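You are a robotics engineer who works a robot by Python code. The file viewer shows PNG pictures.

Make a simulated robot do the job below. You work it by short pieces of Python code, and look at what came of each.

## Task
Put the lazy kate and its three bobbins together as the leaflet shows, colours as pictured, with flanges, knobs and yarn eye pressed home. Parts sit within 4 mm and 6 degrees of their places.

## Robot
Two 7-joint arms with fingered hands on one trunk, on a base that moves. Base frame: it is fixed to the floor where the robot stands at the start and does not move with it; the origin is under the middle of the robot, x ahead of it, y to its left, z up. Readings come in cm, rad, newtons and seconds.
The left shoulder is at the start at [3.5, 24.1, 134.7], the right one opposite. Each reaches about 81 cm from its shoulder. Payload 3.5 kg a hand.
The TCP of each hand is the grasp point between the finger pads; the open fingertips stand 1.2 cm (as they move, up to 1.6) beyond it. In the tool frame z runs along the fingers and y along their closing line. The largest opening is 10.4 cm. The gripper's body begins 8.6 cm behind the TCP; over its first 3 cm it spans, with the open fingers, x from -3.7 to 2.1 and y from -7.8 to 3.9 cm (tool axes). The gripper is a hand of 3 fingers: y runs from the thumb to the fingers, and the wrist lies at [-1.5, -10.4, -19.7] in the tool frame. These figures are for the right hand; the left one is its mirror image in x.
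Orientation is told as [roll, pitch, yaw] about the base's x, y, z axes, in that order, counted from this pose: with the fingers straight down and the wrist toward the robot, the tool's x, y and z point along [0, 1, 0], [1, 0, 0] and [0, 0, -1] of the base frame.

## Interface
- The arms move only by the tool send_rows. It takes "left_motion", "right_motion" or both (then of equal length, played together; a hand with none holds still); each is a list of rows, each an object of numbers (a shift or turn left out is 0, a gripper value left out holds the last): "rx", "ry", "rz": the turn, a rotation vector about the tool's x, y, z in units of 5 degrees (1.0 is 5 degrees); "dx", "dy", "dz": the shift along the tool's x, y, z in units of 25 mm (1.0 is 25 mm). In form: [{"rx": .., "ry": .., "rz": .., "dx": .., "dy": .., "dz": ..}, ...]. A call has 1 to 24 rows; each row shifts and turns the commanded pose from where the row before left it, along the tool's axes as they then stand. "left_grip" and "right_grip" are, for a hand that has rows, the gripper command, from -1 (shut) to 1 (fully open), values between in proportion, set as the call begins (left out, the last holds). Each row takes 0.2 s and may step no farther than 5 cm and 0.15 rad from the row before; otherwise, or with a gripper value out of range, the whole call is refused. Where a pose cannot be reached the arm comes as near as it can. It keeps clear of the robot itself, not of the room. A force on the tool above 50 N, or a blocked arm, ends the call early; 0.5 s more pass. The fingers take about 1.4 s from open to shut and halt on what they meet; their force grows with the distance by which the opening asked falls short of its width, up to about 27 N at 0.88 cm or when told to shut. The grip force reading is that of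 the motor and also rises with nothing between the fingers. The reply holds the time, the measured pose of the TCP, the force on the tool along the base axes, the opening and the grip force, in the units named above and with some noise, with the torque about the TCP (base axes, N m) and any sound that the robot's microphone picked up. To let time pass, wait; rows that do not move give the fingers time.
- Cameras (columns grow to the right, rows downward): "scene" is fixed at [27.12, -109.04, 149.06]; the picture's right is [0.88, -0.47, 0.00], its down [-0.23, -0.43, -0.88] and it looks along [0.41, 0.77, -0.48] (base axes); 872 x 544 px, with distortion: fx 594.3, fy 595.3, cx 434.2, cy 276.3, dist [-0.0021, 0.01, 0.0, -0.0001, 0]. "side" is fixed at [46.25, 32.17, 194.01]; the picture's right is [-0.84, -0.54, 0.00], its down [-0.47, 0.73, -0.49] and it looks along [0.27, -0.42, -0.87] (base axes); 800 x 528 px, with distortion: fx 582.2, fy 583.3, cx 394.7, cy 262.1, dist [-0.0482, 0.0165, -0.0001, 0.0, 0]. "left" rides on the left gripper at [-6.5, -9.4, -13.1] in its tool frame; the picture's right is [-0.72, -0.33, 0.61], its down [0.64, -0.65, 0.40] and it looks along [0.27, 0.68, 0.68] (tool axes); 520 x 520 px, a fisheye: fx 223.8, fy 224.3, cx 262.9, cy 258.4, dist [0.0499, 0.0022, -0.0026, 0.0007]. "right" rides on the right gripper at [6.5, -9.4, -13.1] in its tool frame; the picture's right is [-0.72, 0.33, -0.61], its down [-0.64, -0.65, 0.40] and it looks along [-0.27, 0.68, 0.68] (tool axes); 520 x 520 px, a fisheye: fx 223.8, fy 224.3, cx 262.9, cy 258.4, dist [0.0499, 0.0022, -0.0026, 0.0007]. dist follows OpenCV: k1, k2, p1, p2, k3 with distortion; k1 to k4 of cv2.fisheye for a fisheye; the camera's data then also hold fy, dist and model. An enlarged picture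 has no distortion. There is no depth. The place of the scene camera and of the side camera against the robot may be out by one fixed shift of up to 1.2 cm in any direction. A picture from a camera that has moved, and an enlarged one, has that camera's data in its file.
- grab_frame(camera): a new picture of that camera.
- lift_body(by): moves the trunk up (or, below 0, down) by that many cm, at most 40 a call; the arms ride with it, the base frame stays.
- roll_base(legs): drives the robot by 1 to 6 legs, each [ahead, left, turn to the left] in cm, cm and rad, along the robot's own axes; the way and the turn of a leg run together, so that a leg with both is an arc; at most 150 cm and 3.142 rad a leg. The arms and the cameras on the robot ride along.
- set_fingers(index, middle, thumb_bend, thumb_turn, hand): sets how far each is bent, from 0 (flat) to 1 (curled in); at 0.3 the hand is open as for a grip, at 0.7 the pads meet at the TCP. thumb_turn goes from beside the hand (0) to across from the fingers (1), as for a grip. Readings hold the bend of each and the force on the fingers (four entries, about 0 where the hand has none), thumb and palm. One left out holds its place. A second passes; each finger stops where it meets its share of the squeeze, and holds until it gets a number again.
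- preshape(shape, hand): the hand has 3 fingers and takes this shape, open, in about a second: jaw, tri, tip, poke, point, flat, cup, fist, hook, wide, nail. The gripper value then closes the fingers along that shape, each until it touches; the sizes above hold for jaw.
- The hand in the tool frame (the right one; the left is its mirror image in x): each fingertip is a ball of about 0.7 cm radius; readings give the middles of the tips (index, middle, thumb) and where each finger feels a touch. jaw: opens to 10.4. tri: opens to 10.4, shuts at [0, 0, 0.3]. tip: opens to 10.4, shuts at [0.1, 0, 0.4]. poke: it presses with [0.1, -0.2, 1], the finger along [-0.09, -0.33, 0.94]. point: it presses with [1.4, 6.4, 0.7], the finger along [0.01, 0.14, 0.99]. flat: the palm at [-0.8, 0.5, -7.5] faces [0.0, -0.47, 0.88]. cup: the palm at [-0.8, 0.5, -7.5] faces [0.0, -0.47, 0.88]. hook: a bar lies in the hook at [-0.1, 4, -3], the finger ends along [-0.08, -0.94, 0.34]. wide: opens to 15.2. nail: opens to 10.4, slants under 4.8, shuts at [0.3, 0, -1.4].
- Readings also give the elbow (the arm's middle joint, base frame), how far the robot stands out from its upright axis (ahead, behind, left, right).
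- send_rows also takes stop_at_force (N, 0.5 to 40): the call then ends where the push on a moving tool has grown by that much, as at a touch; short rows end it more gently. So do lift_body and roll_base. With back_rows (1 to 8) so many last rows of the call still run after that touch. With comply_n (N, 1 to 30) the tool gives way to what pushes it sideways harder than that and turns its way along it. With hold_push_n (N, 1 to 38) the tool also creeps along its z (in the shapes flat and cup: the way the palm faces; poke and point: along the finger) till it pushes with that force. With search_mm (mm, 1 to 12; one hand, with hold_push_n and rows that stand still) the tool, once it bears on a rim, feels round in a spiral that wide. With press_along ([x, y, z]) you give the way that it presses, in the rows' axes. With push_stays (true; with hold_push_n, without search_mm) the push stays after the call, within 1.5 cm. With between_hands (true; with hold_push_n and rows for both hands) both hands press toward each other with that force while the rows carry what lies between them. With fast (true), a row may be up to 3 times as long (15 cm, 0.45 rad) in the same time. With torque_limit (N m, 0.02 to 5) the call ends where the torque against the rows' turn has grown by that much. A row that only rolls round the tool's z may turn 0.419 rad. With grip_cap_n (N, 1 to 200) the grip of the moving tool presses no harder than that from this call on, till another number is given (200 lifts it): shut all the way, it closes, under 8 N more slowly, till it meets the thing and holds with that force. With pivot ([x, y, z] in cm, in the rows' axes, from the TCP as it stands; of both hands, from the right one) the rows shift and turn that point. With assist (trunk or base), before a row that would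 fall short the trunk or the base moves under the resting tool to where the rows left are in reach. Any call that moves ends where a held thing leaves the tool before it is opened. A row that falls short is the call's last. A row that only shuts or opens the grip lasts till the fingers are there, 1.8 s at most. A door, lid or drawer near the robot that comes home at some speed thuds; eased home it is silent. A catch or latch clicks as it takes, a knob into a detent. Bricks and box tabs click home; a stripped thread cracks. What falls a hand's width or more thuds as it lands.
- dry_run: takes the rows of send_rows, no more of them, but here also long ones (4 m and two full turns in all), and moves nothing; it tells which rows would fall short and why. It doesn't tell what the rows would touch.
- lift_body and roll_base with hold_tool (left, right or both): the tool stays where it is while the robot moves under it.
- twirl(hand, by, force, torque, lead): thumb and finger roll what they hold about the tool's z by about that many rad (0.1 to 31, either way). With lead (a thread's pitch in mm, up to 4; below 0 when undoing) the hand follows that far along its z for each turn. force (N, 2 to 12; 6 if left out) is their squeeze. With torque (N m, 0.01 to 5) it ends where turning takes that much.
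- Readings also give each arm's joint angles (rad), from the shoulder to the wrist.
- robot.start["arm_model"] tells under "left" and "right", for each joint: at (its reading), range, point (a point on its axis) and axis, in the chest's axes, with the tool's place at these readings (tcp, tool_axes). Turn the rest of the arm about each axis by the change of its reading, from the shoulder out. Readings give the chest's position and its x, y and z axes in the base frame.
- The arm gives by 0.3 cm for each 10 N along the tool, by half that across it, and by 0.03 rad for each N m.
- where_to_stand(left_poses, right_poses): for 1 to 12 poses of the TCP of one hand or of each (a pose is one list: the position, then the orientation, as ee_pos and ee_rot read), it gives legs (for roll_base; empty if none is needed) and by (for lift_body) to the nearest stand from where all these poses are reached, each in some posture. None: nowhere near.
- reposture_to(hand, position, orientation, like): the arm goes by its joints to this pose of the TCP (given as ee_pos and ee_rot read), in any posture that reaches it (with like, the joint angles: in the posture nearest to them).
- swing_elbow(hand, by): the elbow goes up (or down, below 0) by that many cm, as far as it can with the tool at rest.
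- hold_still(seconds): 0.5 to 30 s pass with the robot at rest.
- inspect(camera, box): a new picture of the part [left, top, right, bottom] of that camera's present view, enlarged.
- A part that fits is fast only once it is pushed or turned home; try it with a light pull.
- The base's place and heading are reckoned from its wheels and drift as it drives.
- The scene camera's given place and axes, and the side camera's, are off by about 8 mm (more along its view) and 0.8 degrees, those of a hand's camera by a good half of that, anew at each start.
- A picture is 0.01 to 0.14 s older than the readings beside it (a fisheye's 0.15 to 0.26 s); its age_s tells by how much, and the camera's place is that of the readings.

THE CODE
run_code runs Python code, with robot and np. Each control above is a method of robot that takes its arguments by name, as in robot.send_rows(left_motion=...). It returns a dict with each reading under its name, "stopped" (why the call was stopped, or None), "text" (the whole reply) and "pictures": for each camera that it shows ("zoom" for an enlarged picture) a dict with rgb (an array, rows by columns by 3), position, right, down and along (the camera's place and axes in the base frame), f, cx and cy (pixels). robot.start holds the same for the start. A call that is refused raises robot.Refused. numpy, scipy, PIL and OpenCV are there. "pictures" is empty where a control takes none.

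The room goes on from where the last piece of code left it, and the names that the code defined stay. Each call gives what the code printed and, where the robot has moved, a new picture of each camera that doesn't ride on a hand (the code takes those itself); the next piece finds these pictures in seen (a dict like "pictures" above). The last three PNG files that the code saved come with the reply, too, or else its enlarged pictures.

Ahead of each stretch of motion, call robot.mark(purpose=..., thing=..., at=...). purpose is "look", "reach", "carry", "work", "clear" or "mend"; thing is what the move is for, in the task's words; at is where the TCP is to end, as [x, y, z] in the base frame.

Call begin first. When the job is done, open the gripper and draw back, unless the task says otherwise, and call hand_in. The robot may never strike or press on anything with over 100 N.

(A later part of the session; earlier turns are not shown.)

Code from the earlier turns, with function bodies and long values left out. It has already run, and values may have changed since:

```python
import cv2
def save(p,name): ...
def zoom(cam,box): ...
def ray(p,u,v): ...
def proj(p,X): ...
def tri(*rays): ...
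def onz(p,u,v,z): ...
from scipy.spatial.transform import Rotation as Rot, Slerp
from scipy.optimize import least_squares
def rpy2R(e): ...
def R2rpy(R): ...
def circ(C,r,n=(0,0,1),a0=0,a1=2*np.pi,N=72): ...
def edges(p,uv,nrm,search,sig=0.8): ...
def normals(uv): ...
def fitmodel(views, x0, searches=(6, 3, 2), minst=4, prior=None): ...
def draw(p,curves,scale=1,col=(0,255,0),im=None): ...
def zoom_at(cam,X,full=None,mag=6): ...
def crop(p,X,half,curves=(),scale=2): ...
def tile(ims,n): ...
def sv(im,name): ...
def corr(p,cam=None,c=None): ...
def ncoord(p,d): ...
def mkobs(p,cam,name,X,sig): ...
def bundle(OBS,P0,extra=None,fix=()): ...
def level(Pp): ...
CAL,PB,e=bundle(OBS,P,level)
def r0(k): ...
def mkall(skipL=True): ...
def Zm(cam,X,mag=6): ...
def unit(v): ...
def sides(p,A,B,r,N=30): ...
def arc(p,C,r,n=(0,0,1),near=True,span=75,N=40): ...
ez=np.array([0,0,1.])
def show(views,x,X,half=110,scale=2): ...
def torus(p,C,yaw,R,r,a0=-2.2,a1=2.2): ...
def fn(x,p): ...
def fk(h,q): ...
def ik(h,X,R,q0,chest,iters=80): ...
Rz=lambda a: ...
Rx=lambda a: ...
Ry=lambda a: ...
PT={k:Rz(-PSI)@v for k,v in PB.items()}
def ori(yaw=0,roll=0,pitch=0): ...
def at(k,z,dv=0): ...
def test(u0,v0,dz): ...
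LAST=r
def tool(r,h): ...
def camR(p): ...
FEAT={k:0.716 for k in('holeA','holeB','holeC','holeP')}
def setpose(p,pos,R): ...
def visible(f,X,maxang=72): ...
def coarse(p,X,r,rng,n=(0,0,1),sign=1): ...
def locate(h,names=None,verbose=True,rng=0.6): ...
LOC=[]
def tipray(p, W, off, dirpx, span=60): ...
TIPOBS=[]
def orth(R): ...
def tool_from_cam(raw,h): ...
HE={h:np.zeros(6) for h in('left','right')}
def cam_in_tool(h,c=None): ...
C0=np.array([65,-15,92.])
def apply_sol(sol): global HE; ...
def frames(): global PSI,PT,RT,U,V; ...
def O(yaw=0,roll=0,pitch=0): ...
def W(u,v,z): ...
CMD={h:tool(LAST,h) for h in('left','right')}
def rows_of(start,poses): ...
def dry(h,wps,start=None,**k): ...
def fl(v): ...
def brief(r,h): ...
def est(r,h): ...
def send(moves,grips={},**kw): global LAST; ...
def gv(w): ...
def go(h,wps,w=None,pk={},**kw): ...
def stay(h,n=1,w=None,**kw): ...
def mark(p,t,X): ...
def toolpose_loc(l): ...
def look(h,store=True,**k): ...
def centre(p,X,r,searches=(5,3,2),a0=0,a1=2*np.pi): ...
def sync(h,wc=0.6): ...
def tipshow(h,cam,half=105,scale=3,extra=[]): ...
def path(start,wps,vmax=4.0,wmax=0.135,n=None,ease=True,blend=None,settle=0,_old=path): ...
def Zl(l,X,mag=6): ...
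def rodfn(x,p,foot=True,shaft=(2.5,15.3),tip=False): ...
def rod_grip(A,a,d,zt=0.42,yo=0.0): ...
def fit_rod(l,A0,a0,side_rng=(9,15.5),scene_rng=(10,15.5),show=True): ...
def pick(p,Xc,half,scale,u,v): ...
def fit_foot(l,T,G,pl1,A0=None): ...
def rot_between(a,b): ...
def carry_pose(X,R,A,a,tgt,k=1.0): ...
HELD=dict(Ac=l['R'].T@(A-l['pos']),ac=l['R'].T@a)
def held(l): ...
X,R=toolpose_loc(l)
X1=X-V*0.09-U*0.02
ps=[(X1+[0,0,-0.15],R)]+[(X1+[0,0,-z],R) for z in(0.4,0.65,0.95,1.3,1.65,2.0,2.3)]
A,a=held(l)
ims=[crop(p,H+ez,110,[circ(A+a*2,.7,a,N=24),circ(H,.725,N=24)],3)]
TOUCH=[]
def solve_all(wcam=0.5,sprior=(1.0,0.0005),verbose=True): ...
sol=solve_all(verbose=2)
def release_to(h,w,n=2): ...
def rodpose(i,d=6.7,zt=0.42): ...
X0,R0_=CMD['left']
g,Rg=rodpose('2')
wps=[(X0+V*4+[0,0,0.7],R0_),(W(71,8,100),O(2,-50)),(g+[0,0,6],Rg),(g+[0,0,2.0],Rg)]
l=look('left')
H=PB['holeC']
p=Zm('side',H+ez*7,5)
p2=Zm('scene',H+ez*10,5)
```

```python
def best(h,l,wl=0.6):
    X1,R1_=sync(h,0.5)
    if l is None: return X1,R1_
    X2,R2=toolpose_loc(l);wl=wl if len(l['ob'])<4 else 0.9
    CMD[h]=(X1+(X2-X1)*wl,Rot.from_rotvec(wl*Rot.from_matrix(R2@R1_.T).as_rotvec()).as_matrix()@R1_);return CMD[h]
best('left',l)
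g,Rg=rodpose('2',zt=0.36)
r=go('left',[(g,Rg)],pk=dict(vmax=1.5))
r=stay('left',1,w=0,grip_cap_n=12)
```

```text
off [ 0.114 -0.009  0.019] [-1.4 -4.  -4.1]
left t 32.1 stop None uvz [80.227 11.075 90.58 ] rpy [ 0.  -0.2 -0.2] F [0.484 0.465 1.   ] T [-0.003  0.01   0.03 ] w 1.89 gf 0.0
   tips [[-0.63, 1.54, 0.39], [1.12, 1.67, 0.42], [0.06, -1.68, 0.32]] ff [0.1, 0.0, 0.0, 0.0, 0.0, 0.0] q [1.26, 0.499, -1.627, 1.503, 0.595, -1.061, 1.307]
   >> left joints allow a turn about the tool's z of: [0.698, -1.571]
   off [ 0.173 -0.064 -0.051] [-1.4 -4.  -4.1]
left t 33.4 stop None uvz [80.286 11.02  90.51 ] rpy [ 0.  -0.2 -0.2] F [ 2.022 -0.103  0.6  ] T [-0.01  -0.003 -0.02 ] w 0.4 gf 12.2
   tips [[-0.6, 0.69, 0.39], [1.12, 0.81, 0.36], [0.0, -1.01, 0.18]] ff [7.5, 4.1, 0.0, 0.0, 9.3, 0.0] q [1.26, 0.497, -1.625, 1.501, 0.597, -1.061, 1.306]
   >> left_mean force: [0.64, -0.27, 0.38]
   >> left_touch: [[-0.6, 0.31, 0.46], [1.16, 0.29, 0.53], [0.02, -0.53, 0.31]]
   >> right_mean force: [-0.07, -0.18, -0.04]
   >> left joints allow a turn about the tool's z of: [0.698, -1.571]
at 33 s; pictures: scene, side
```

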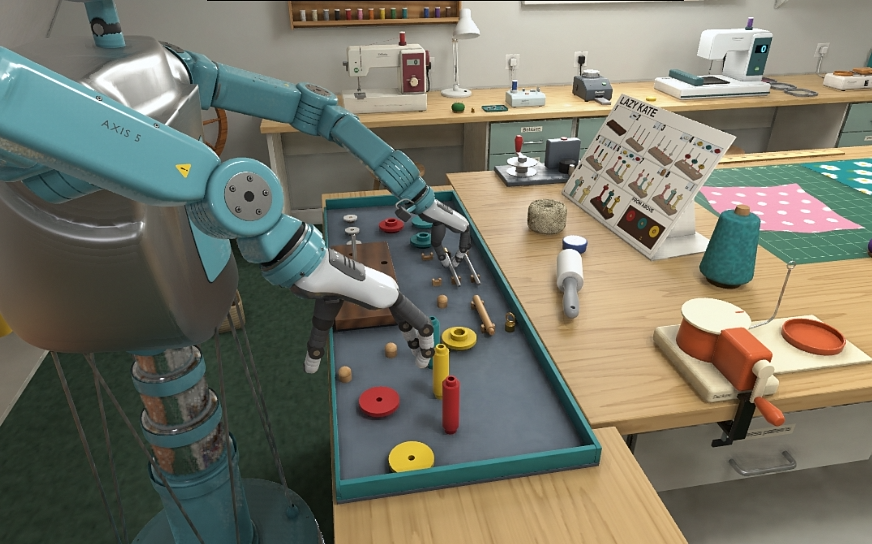

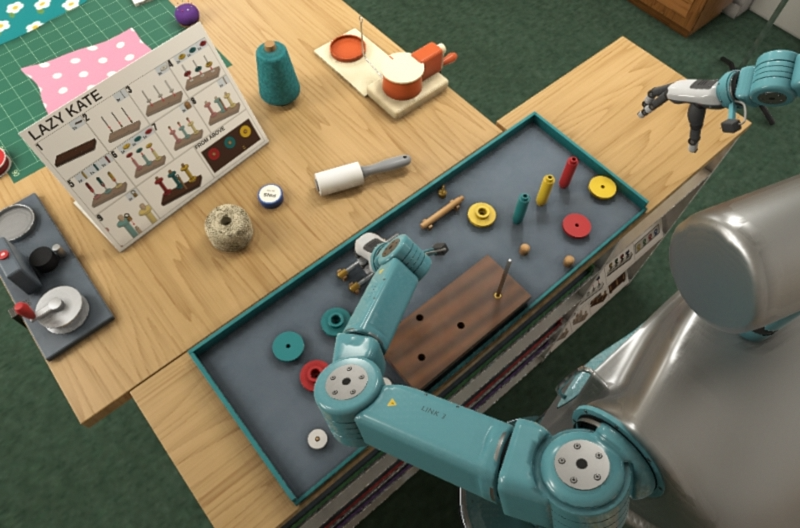

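```python
sync('left',0.5);X0,R0_=CMD['left'];H=PB['holeB']
mark('carry','spindle rod',H+[0,0,4.8])
r=go('left',[(X0+[0,0,2.5],R0_)],pk=dict(vmax=1.0))
```

```text
left t 34.6 stop stopped in row 4 (left hand): the held thing left the tool; the commanded pose is now the measured one uvz [80.228 11.106 91.83 ] rpy [ 0.  -0.2 -0.2] F [ 0.645  0.62  -0.7  ] T [-0.023 -0.028  0.03 ] w 0.0 gf 9.4
   tips [[-0.69, 0.34, 0.44], [1.06, 0.22, 0.3], [0.05, -0.52, 0.17]] ff [0.0, 0.1, 0.0, 0.0, 0.0, 0.0] q [1.272, 0.511, -1.609, 1.531, 0.611, -1.087, 1.295]
   >> left joints allow a turn about the tool's z of: [0.698, -1.571]
   >> stopped in row 4 (left hand): the held thing left the tool; the commanded pose is now the measured one
at 35 s; pictures: scene, side
```

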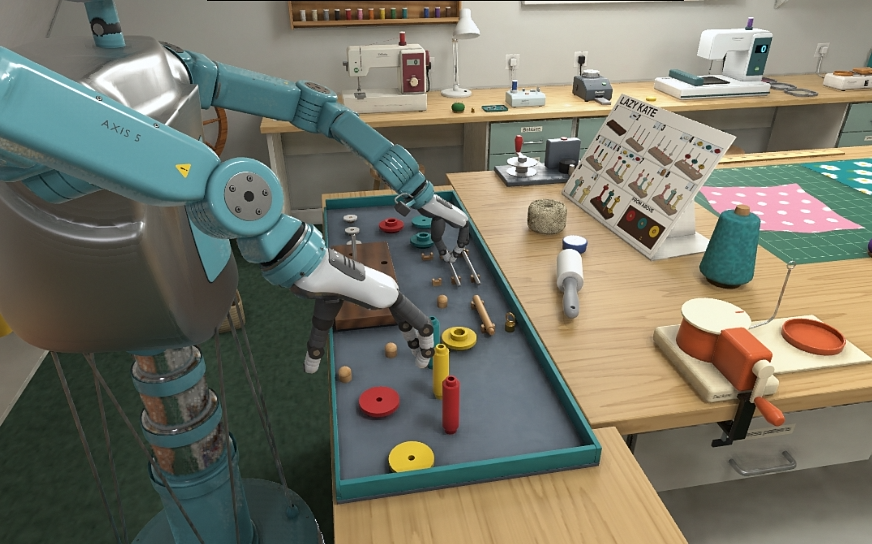

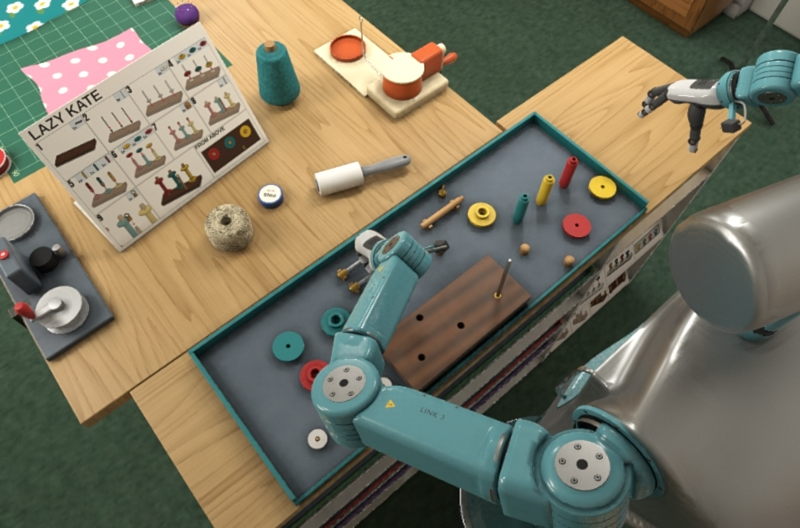

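```python
l=look('left',store=False)
A,B=PB['rodA2'],PB['rodB2'];a=unit(B-A);M=(A+B)/2
ims=[]
for p in(Zm('scene',M),Zl(l,M,3),Zm('side',A)):
    ims.append(draw(p,sides(p,A+a*2,B,.4,20)+sides(p,A,A+a*2,.7,6)+[circ(B,.24,a,N=10)],1))
sv(tile(ims,2),'b.png')
```

```text
left located ['holeP', 'tealU'] [0. 0.] shift [-0.058  0.071  0.074] rot [-0. -0.  0.]
 cam-based TCP [80.092 11.153 91.893]  minus reading [-0.136  0.047  0.063] [-1.7  1.9  2.6]  minus given [-0.078  0.054  0.074] [ 0.3  0.2 -0.1]  minus CMD [-0.136  0.047  0.063] [-1.7  1.9  2.6]
at 35 s; pictures: b.png
```

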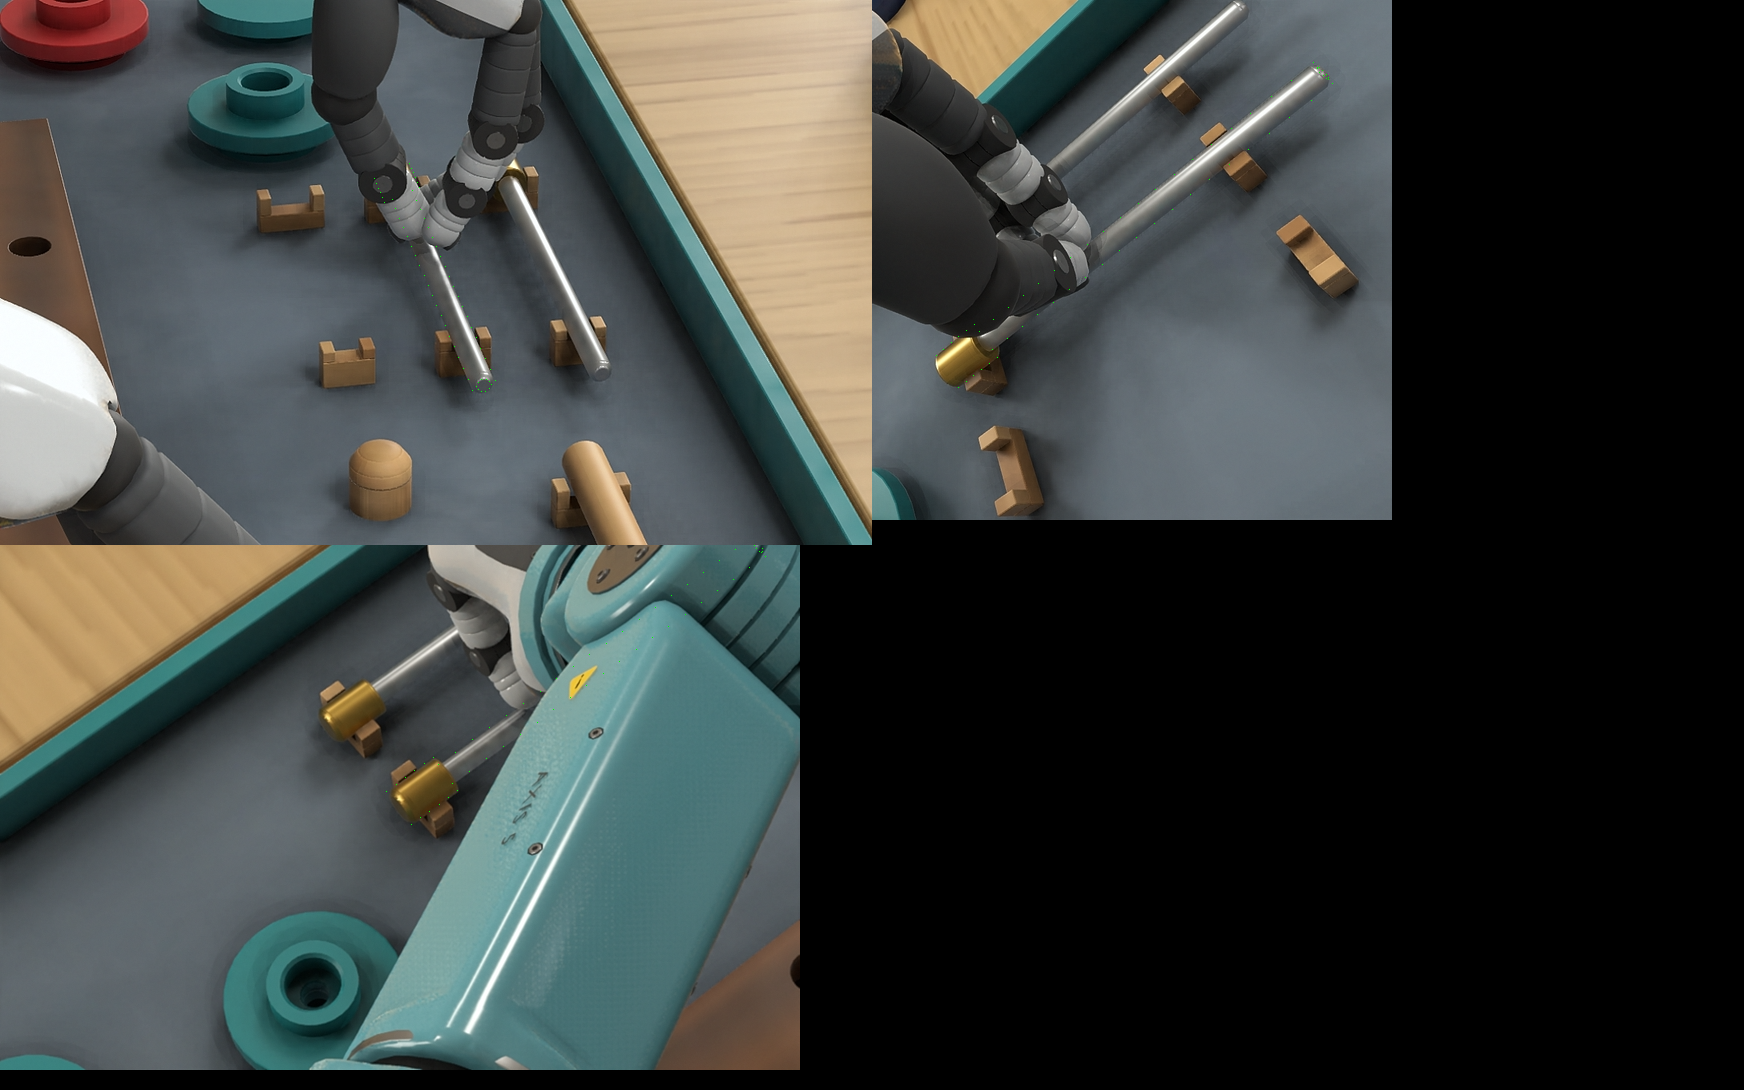

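```python
best('left',l)
g,Rg=rodpose('2',zt=0.12);g=g+U*0.05
mark('mend','spindle rod',g)
r=stay('left',1,w=1.6)
r=go('left',[(g,Rg)],pk=dict(vmax=1.5))
r=stay('left',1,w=0,grip_cap_n=6)
l=look('left',store=False)
sv(tile([tipshow('left','scene'),tipshow('left','left',210,1.5)],2),'a.png')
```

```text
off [ 0.052 -0.029 -0.076] [ 1.4 -1.5 -2.1]
left t 35.8 stop None uvz [80.187 11.104 91.79 ] rpy [ 0.  -0.2 -0.2] F [-0.531  0.358 -0.2  ] T [ 0.01   0.003 -0.02 ] w 1.52 gf 0.1
   tips [[-0.61, 1.53, 0.38], [1.04, 1.52, 0.37], [-0.05, -1.6, 0.28]] ff [0.1, 0.0, 0.1, 0.2, 0.0, 0.1] q [1.271, 0.511, -1.609, 1.532, 0.609, -1.087, 1.297]
   >> left_mean force: [0.16, 0.16, -0.1]
   >> right_mean force: [-0.14, 0.12, 0.0]
   >> left joints allow a turn about the tool's z of: [0.698, -1.571]
   off [-0.032  0.065  0.019] [-1.4 -3.  -4.1]
left t 36.7 stop None uvz [80.131 11.149 90.34 ] rpy [ 0.  -0.2 -0.2] F [0.513 0.369 0.4  ] T [-0.023 -0.028  0.01 ] w 1.59 gf 0.0
   tips [[-0.61, 1.53, 0.38], [1.04, 1.52, 0.37], [-0.05, -1.6, 0.28]] ff [0.0, 0.0, 0.0, 0.0, 0.1, 0.1] q [1.243, 0.496, -1.613, 1.494, 0.586, -1.059, 1.3]
   >> left joints allow a turn about the tool's z of: [0.698, -1.571]
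   off [-0.015  0.112  0.049] [-1.4 -5.  -3.1]
left t 37.8 stop None uvz [80.147 11.196 90.37 ] rpy [ 0.  -0.3 -0.2] F [-0.948  0.019  0.3  ] T [-0.005  0.051  0.01 ] w 0.35 gf 5.6
   tips [[-0.66, 0.84, 0.45], [1.16, 0.89, 0.53], [0.02, -1.06, 0.29]] ff [1.8, 2.3, 0.0, 0.0, 4.1, 0.0] q [1.243, 0.496, -1.613, 1.494, 0.585, -1.059, 1.3]
   >> left_mean force: [0.28, -0.22, -0.02]
   >> left_touch: [[-0.64, 0.43, 0.26], [1.1, 0.3, 0.39], [0.09, -0.36, 0.24]]
   >> right_mean force: [0.07, -0.12, -0.22]
   >> left joints allow a turn about the tool's z of: [0.698, -1.571]
left located ['holeP', 'tealU'] [0. 0.] shift [-0.094  0.05   0.068] rot [0. 0. 0.]
 cam-based TCP [80.238 11.153 90.264]  minus reading [ 0.091 -0.044 -0.106] [0.8 2.8 0.8]  minus given [-0.106  0.014  0.065] [-0.1  0.3 -0.5]  minus CMD [ 0.075  0.069 -0.057] [-0.6 -2.2 -2.3]
at 38 s; pictures: scene, side, a.png
```

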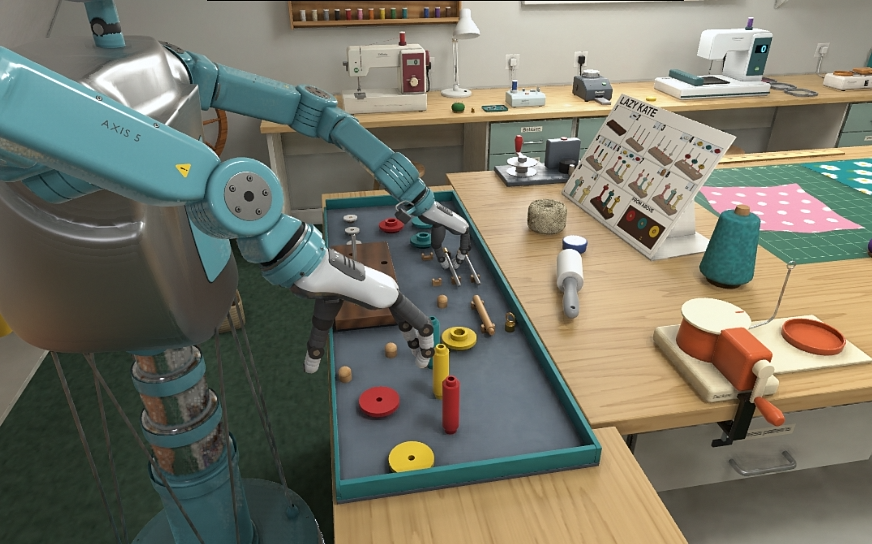

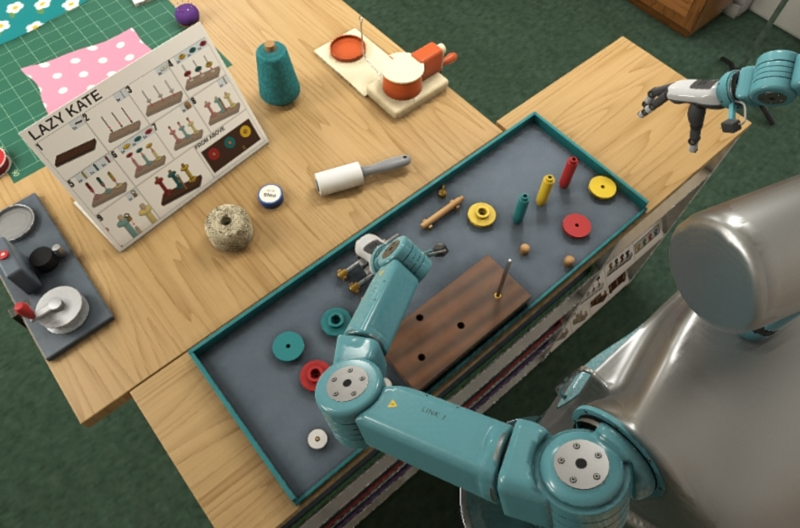

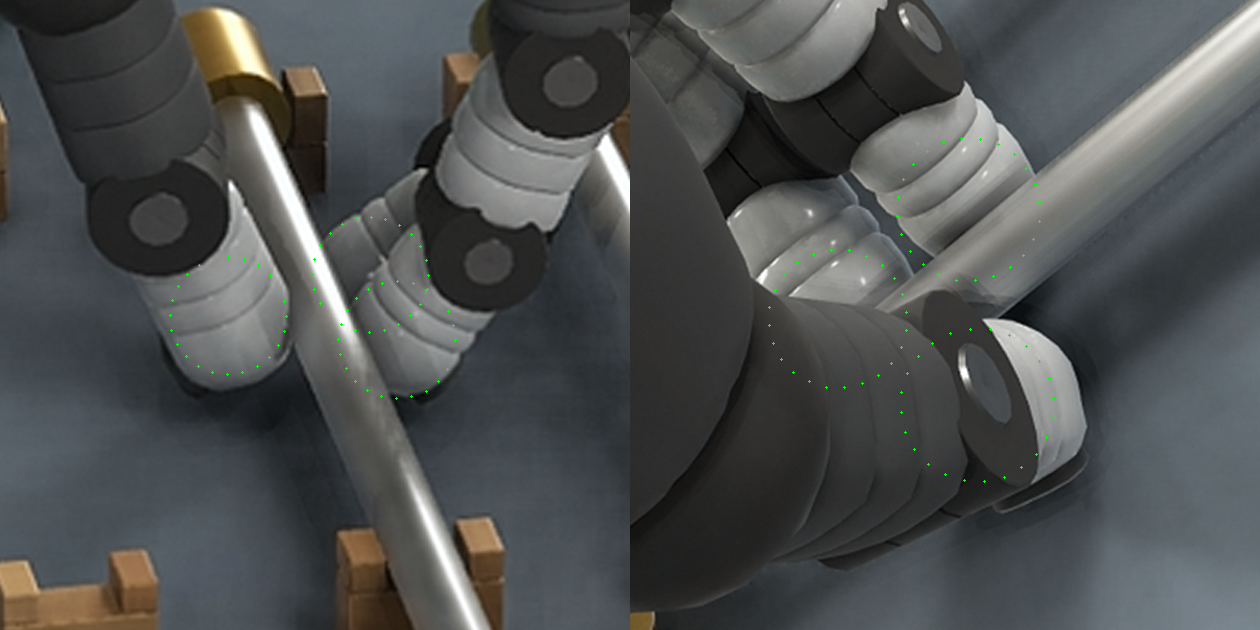

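```python
best('left',l);X0,R0_=CMD['left']
mark('carry','spindle rod',H+[0,0,4.8])
r=go('left',[(X0+[0,0,3],R0_)],pk=dict(vmax=1.0))
X,R=tool(LAST,'left');Wm=X+R@np.array([-1,0,.4]);p=Zm('scene',Wm,6)
rodc=[np.array([X+R@np.array([t,-.07,.2]) for t in np.linspace(-9.3,6.7,17)])]
sv(draw(p,rodc,1),'a.png')
```

```text
off [-0.015 -0.147  0.088] [-0.7 -2.2 -0.7]
left t 39.3 stop None uvz [80.226 11.011 93.36 ] rpy [ 0.  -0.3 -0.2] F [-0.059  0.191 -1.9  ] T [0.048 0.015 0.   ] w 0.29 gf 5.3
   tips [[-0.51, 0.87, 0.37], [1.04, 0.66, 0.37], [0.02, -1.06, 0.29]] ff [3.1, 2.5, 0.1, 0.0, 5.7, 0.0] q [1.286, 0.518, -1.583, 1.557, 0.63, -1.121, 1.278]
   >> left_touch: [[-0.65, 0.41, 0.23], [1.02, 0.17, 0.29], [-0.01, -0.53, 0.17]]
   >> left joints allow a turn about the tool's z of: [0.698, -1.571]
at 39 s; pictures: scene, side, a.png
```

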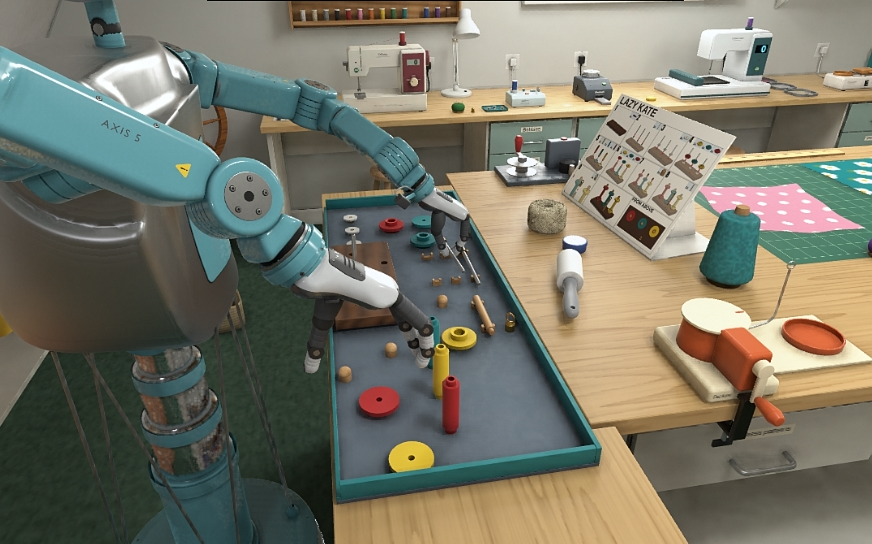

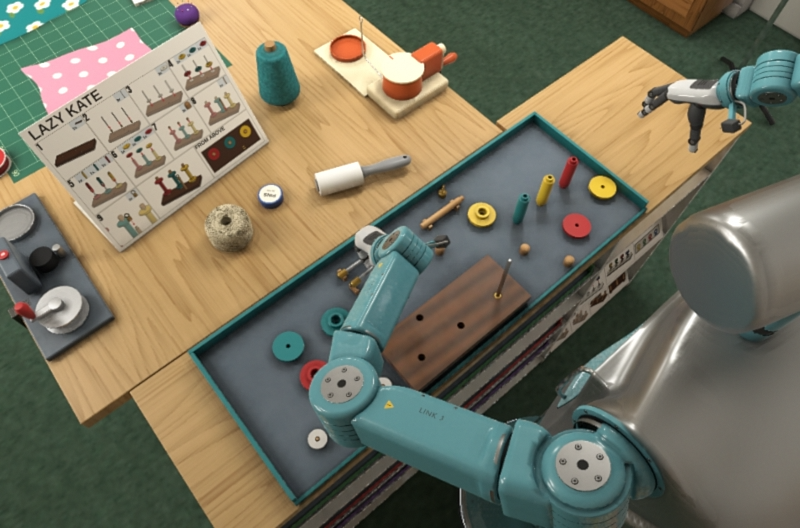

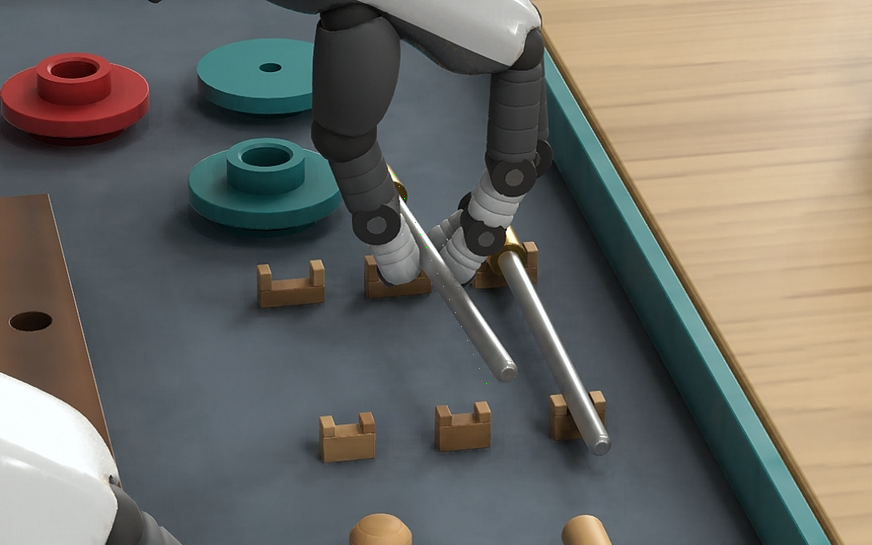

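```python
def rod_carry(H,a_tool=(-0.999,0.045,-0.012),G=(0,-.08,.2),d=6.8,gap=0.8,yaw=5):
    X0,R0_=CMD['left'];a_tool=unit(a_tool)
    Rv=O(yaw,-90);Rv=rot_between(Rv@a_tool,ez)@Rv
    hov=H+[0,0,d+gap]-Rv@np.array(G)
    wps=[(X0*0.7+hov*.3+[0,0,5],Slerp([0,1],Rot.from_matrix([R0_,Rv]))(0.35).as_matrix()),(hov+[0,0,2.5],Rv),(hov,None)]
    return go('left',wps,pk=dict(vmax=3,wmax=0.11,settle=2))
def rod_views(l,a_tool=(-0.999,0.045,-0.012),G=(0,-.08,.2),d=6.8):
    global RV
    X,R=toolpose_loc(l);a0=R@unit(a_tool);A0=X+R@np.array(G)-a0*d;T0=A0+a0*16
    RV=dict(T0=T0,G=X+R@np.array(G),pl1=Zl(l,A0+a0),ps=[Zl(l,T0),Zm('side',T0),Zm('scene',T0)])
    ims=[crop(p,T0,(120,60,60)[i],[circ(T0,.24,a0,N=10)],(2,4,4)[i]) for i,p in enumerate(RV['ps'])]
    ims.append(crop(RV['pl1'],A0+a0,120,[circ(H,.725,N=24)],2))
    sv(tile(ims,4),'a.png')
r=rod_carry(H)
l=look('left');rod_views(l)
```

```text
off [-0.109 -0.161  0.031] [2.8 0.3 2.1]
left t 43.2 stop None uvz [59.813  6.569 99.31 ] rpy [-89.2  -2.6   5.1] F [ 0.382  0.119 -0.2  ] T [0.001 0.032 0.03 ] w 0.33 gf 5.6
   tips [[-0.54, 0.83, 0.28], [1.04, 0.66, 0.37], [0.1, -1.09, 0.31]] ff [2.5, 3.5, 0.0, 0.0, 6.0, 0.0] q [-0.105, 0.747, -0.597, 1.979, -0.01, 0.237, 2.009]
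   >> left_mean force: [-0.59, 0.28, -1.37]
   >> left_touch: [[-0.67, 0.33, 0.21], [1.06, 0.17, 0.23], [0.15, -0.51, 0.24]]
   >> right_mean force: [0.05, 0.18, -0.09]
   >> left joints allow a turn about the tool's z of: [5.934, -3.491]
left located ['redU', 'yelU', 'tealU', 'tealC'] [0.002 0.002 0.001 0.003] shift [-0.203  0.07   0.022] rot [ 0.001  0.001 -0.   ]
 cam-based TCP [59.793  6.614 99.405]  minus reading [-0.02   0.045  0.095] [-2.6 -1.4  0.3]  minus given [-0.211  0.001  0.039] [-0.9 -0.5  0.1]  minus CMD [-0.129 -0.116  0.126] [ 0.2 -1.1  2.5]
at 43 s; pictures: scene, side, a.png
```

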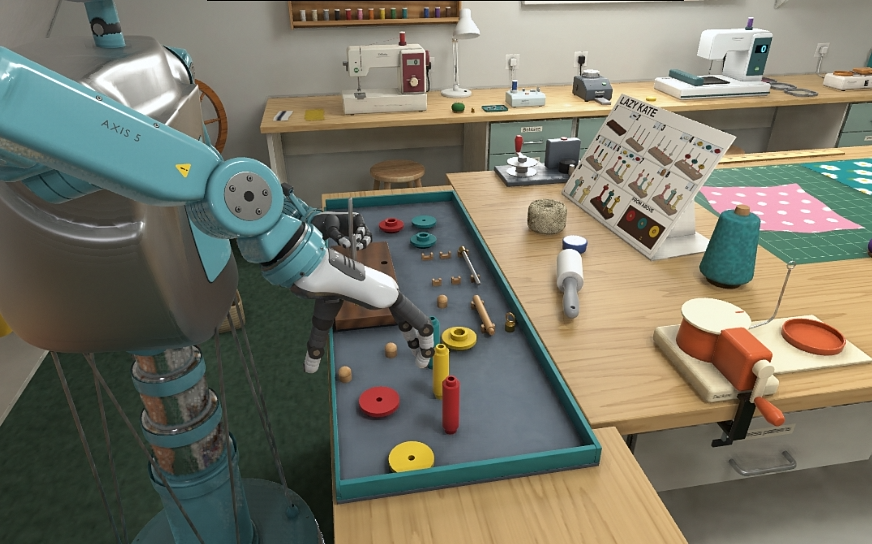

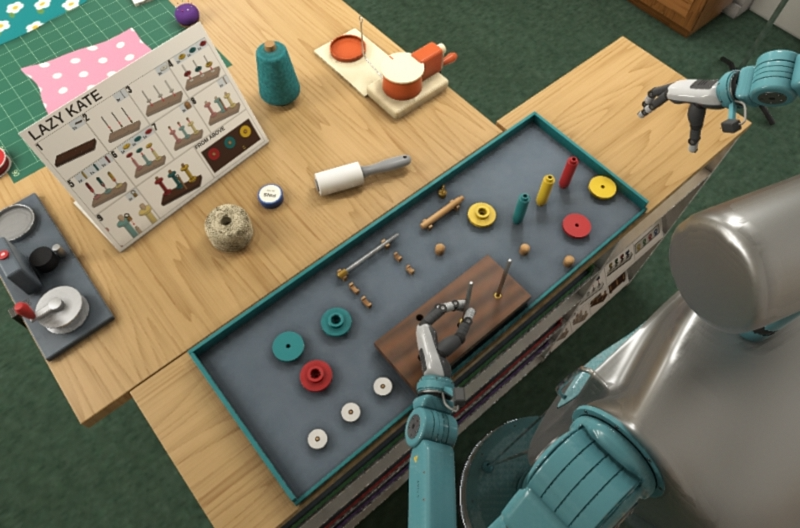

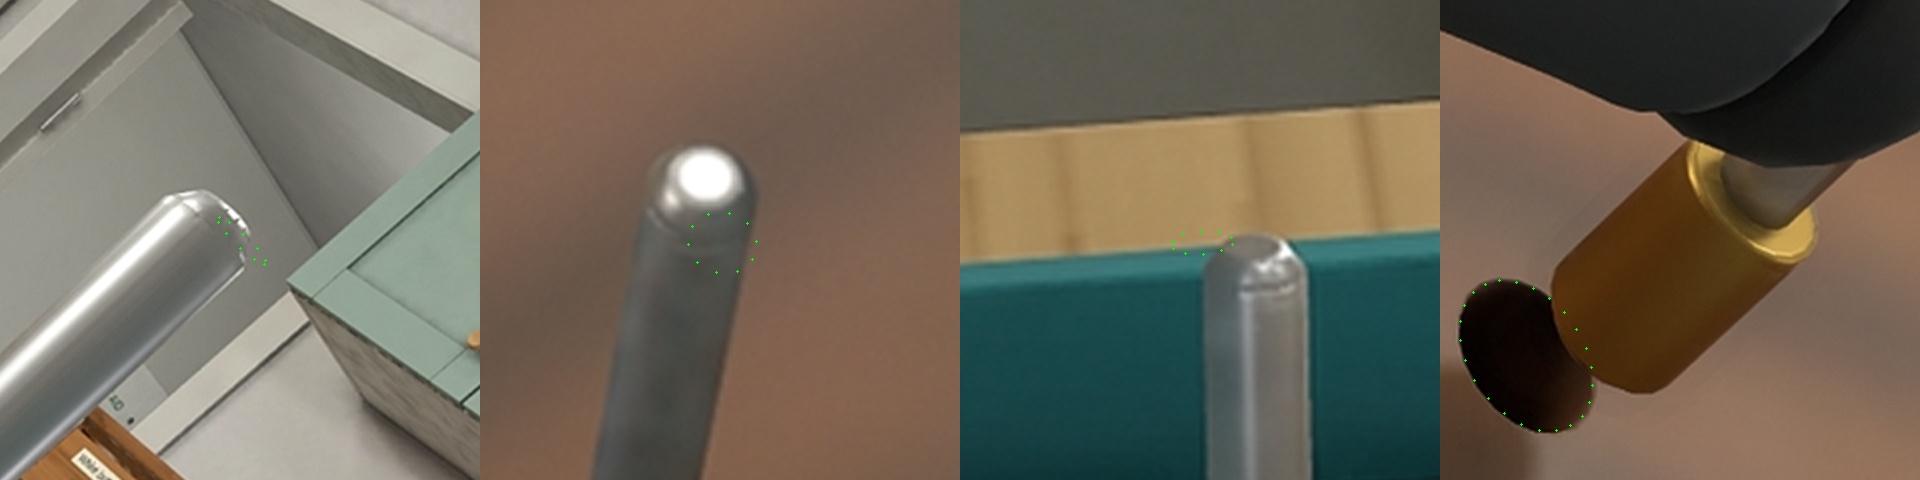

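```python
def rod_solve(l,picks,L=16.0,R_=0.7,rng=(.35,1.7)):
    global HELD
    T,e=tri(*[pick(p,RV['T0'],(120,60,60)[i],(2,4,4)[i],uv[0]-480*i,uv[1]) for i,(p,uv) in enumerate(zip(RV['ps'],picks)) if uv]);print('tip',RT.T@T,e)
    G=RV['G'];pl1=RV['pl1'];a=unit(T-G);A0=T-a*L
    def f1(x):
        a=unit(T-x);return sides(pl1,x+a*rng[0],x+a*rng[1],R_,20)
    pr=lambda x:np.r_[(np.linalg.norm(T-x)-L)*30,np.cross(G-x,unit(T-x))*10]
    x,q=fitmodel([(pl1,f1)],A0,searches=(14,8,4,2),minst=3,prior=pr)
    a=unit(T-x);X,R=toolpose_loc(l)
    print('foot-hole',RT.T@(x-H),'axis',RT.T@a,q,'in tool',R.T@(x-X),R.T@a,'at x=0',R.T@(x+a*(R.T@(x-X))[0]-X))
    HELD=dict(Ac=l['R'].T@(x-l['pos']),ac=l['R'].T@a)
    ims=[crop(pl1,x+a,120,f1(x)+[circ(x,.55,a,N=24),circ(x+a*2,.7,a,N=24),circ(H,.725,N=24)],2)]
    for cam in('side','scene'): ims.append(crop(Zm(cam,x+a*3),x+a*3,160,[circ(x+a*2,.7,a,N=24),circ(x+a*.2,.7,a,N=24)]+sides(Zm(cam,x),x+a*2,T,.4,20),1.5))
    sv(tile(ims,3),'a.png')
    return x,a
A,a=rod_solve(l,[(220,214),(705,175),(1253,245)])
```

```text
tip [ 60.153   6.21  108.676] [0.08, 0.04, 0.07]
foot-hole [-0.36  -0.046  1.018] axis [ 0.041 -0.017  0.999] (0.07, 44, 1.0) in tool [ 6.691 -0.613  0.19 ] [-0.996  0.085  0.008] at x=0 [ 0.025 -0.043  0.246]
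at 43 s; pictures: a.png
```

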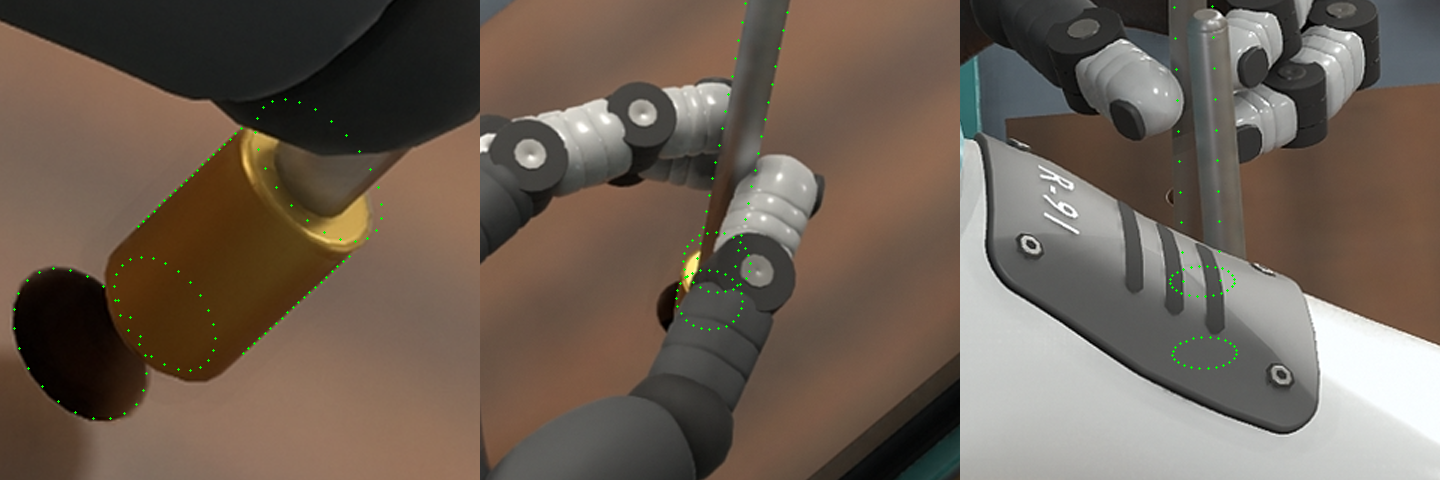

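```python
def rod_insert(l,A,a,H,depth=1.95,f=4):
    X,R=toolpose_loc(l);CMD['left']=(X,R)
    X1,R1_=carry_pose(X,R,A,a,H)
    z0=(A-H)[2]
    ps=path((X,R),[(X1+[0,0,max(0.45,z0-0.45)],R1_)],n=3,ease=False)
    ps+=[(X1+[0,0,z],R1_) for z in(0.35,0.15,-0.1,-0.4,-0.8,-1.2,-1.6,-depth)]
    return send({'left':ps},stop_at_force=f)
def rod_check(H):
    p=Zm('left',H+ez*.5)
    ims=[crop(p,H+ez*.5,110,[circ(H,.725,N=24)],2.4)]
    for cam in('scene','side'): p=Zm(cam,H+ez*12);ims.append(crop(p,H+ez*12,132,sides(p,H+ez*7,H+ez*14,.4,14)+[circ(H+ez*14,.24,N=10)],2))
    sv(tile(ims,3),'a.png')
r=rod_insert(l,A-a*0.07,a,H);rod_check(H)
```

```text
left t 45.4 stop stopped in row 9 (left hand): the force on the tool changed by as much as was asked; the commanded pose now lies on the row's line, as far along as the tool got uvz [59.901  6.826 98.25 ] rpy [-90.4  -4.8   5. ] F [ 0.704  0.429 -0.6  ] T [-0.013  0.007 -0.08 ] w 0.33 gf 6.3
   tips [[-0.52, 0.49, 0.29], [1.14, 0.36, 0.32], [0.02, -0.41, 0.07]] ff [0.0, 0.0, 0.0, 0.1, 0.1, 0.5] q [-0.115, 0.698, -0.572, 1.904, -0.086, 0.326, 2.037]
   >> left joints allow a turn about the tool's z of: [5.76, -3.665]
   >> stopped in row 9 (left hand): the force on the tool changed by as much as was asked; the commanded pose now lies on the row's line, as far along as the tool got
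at 46 s; pictures: scene, side, a.png
```

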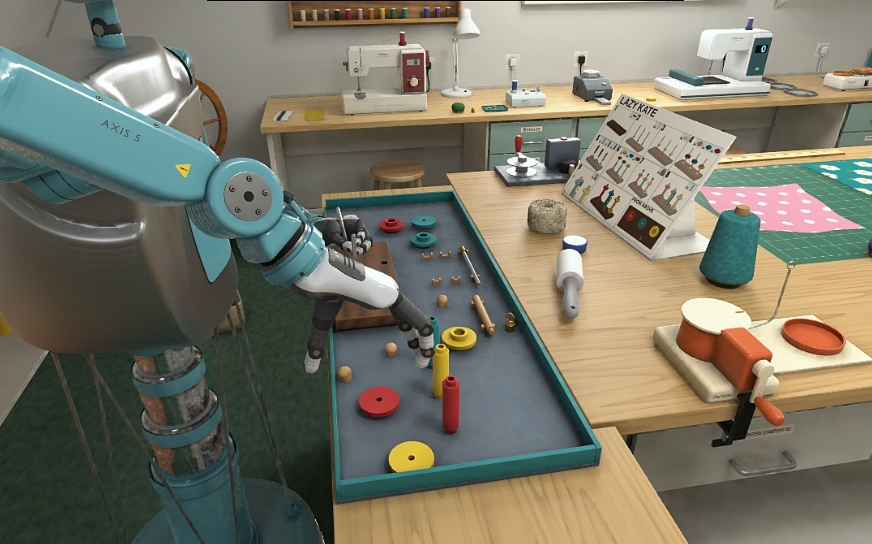

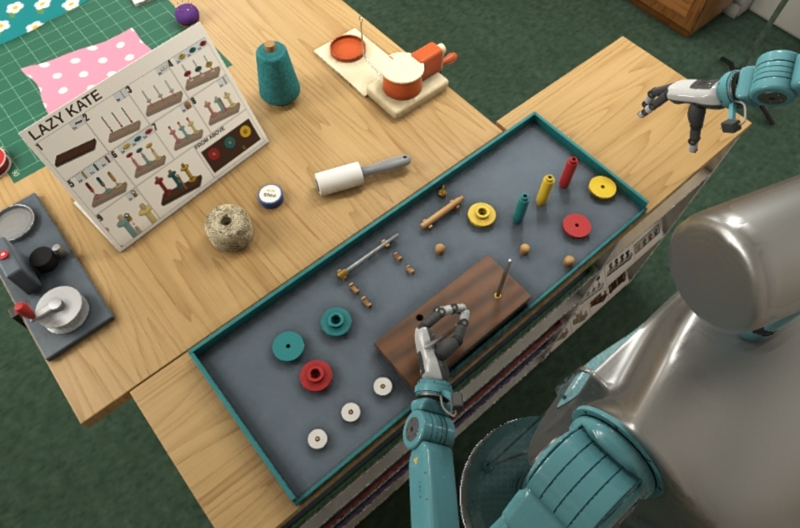

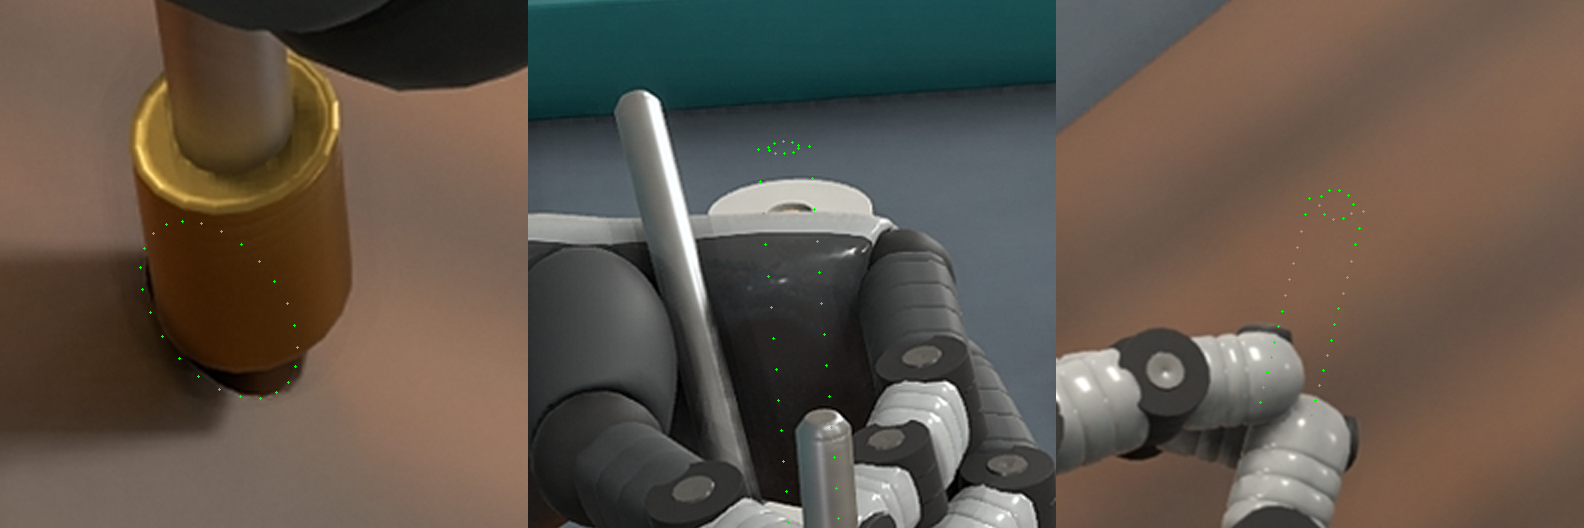

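```python
l=look('left',store=False);f=l['full']
psd=Zm('side',H+W(0,4,6));psc=Zm('scene',H+W(0,4,7));pl=Zl(l,H+ez*2,3)
sv(tile([psd['rgb'],psc['rgb'],cv2.resize(f['rgb'],None,fx=1.5,fy=1.5),cv2.resize(pl['rgb'],None,fx=1.5,fy=1.5)],2),'b.png')
```

```text
left located ['redU', 'yelU', 'tealU'] [0.001 0.001 0.   ] shift [ 0.027  0.121 -0.034] rot [ 0.     0.002 -0.001]
 cam-based TCP [59.946  6.825 98.293]  minus reading [ 0.046 -0.002  0.043] [-0.4  1.3 -0.1]  minus given [-0.015  0.108 -0.008] [-1.9 -0.1 -0.5]  minus CMD [ 0.046 -0.002  0.043] [-0.4  1.3 -0.1]
at 46 s; pictures: b.png
```

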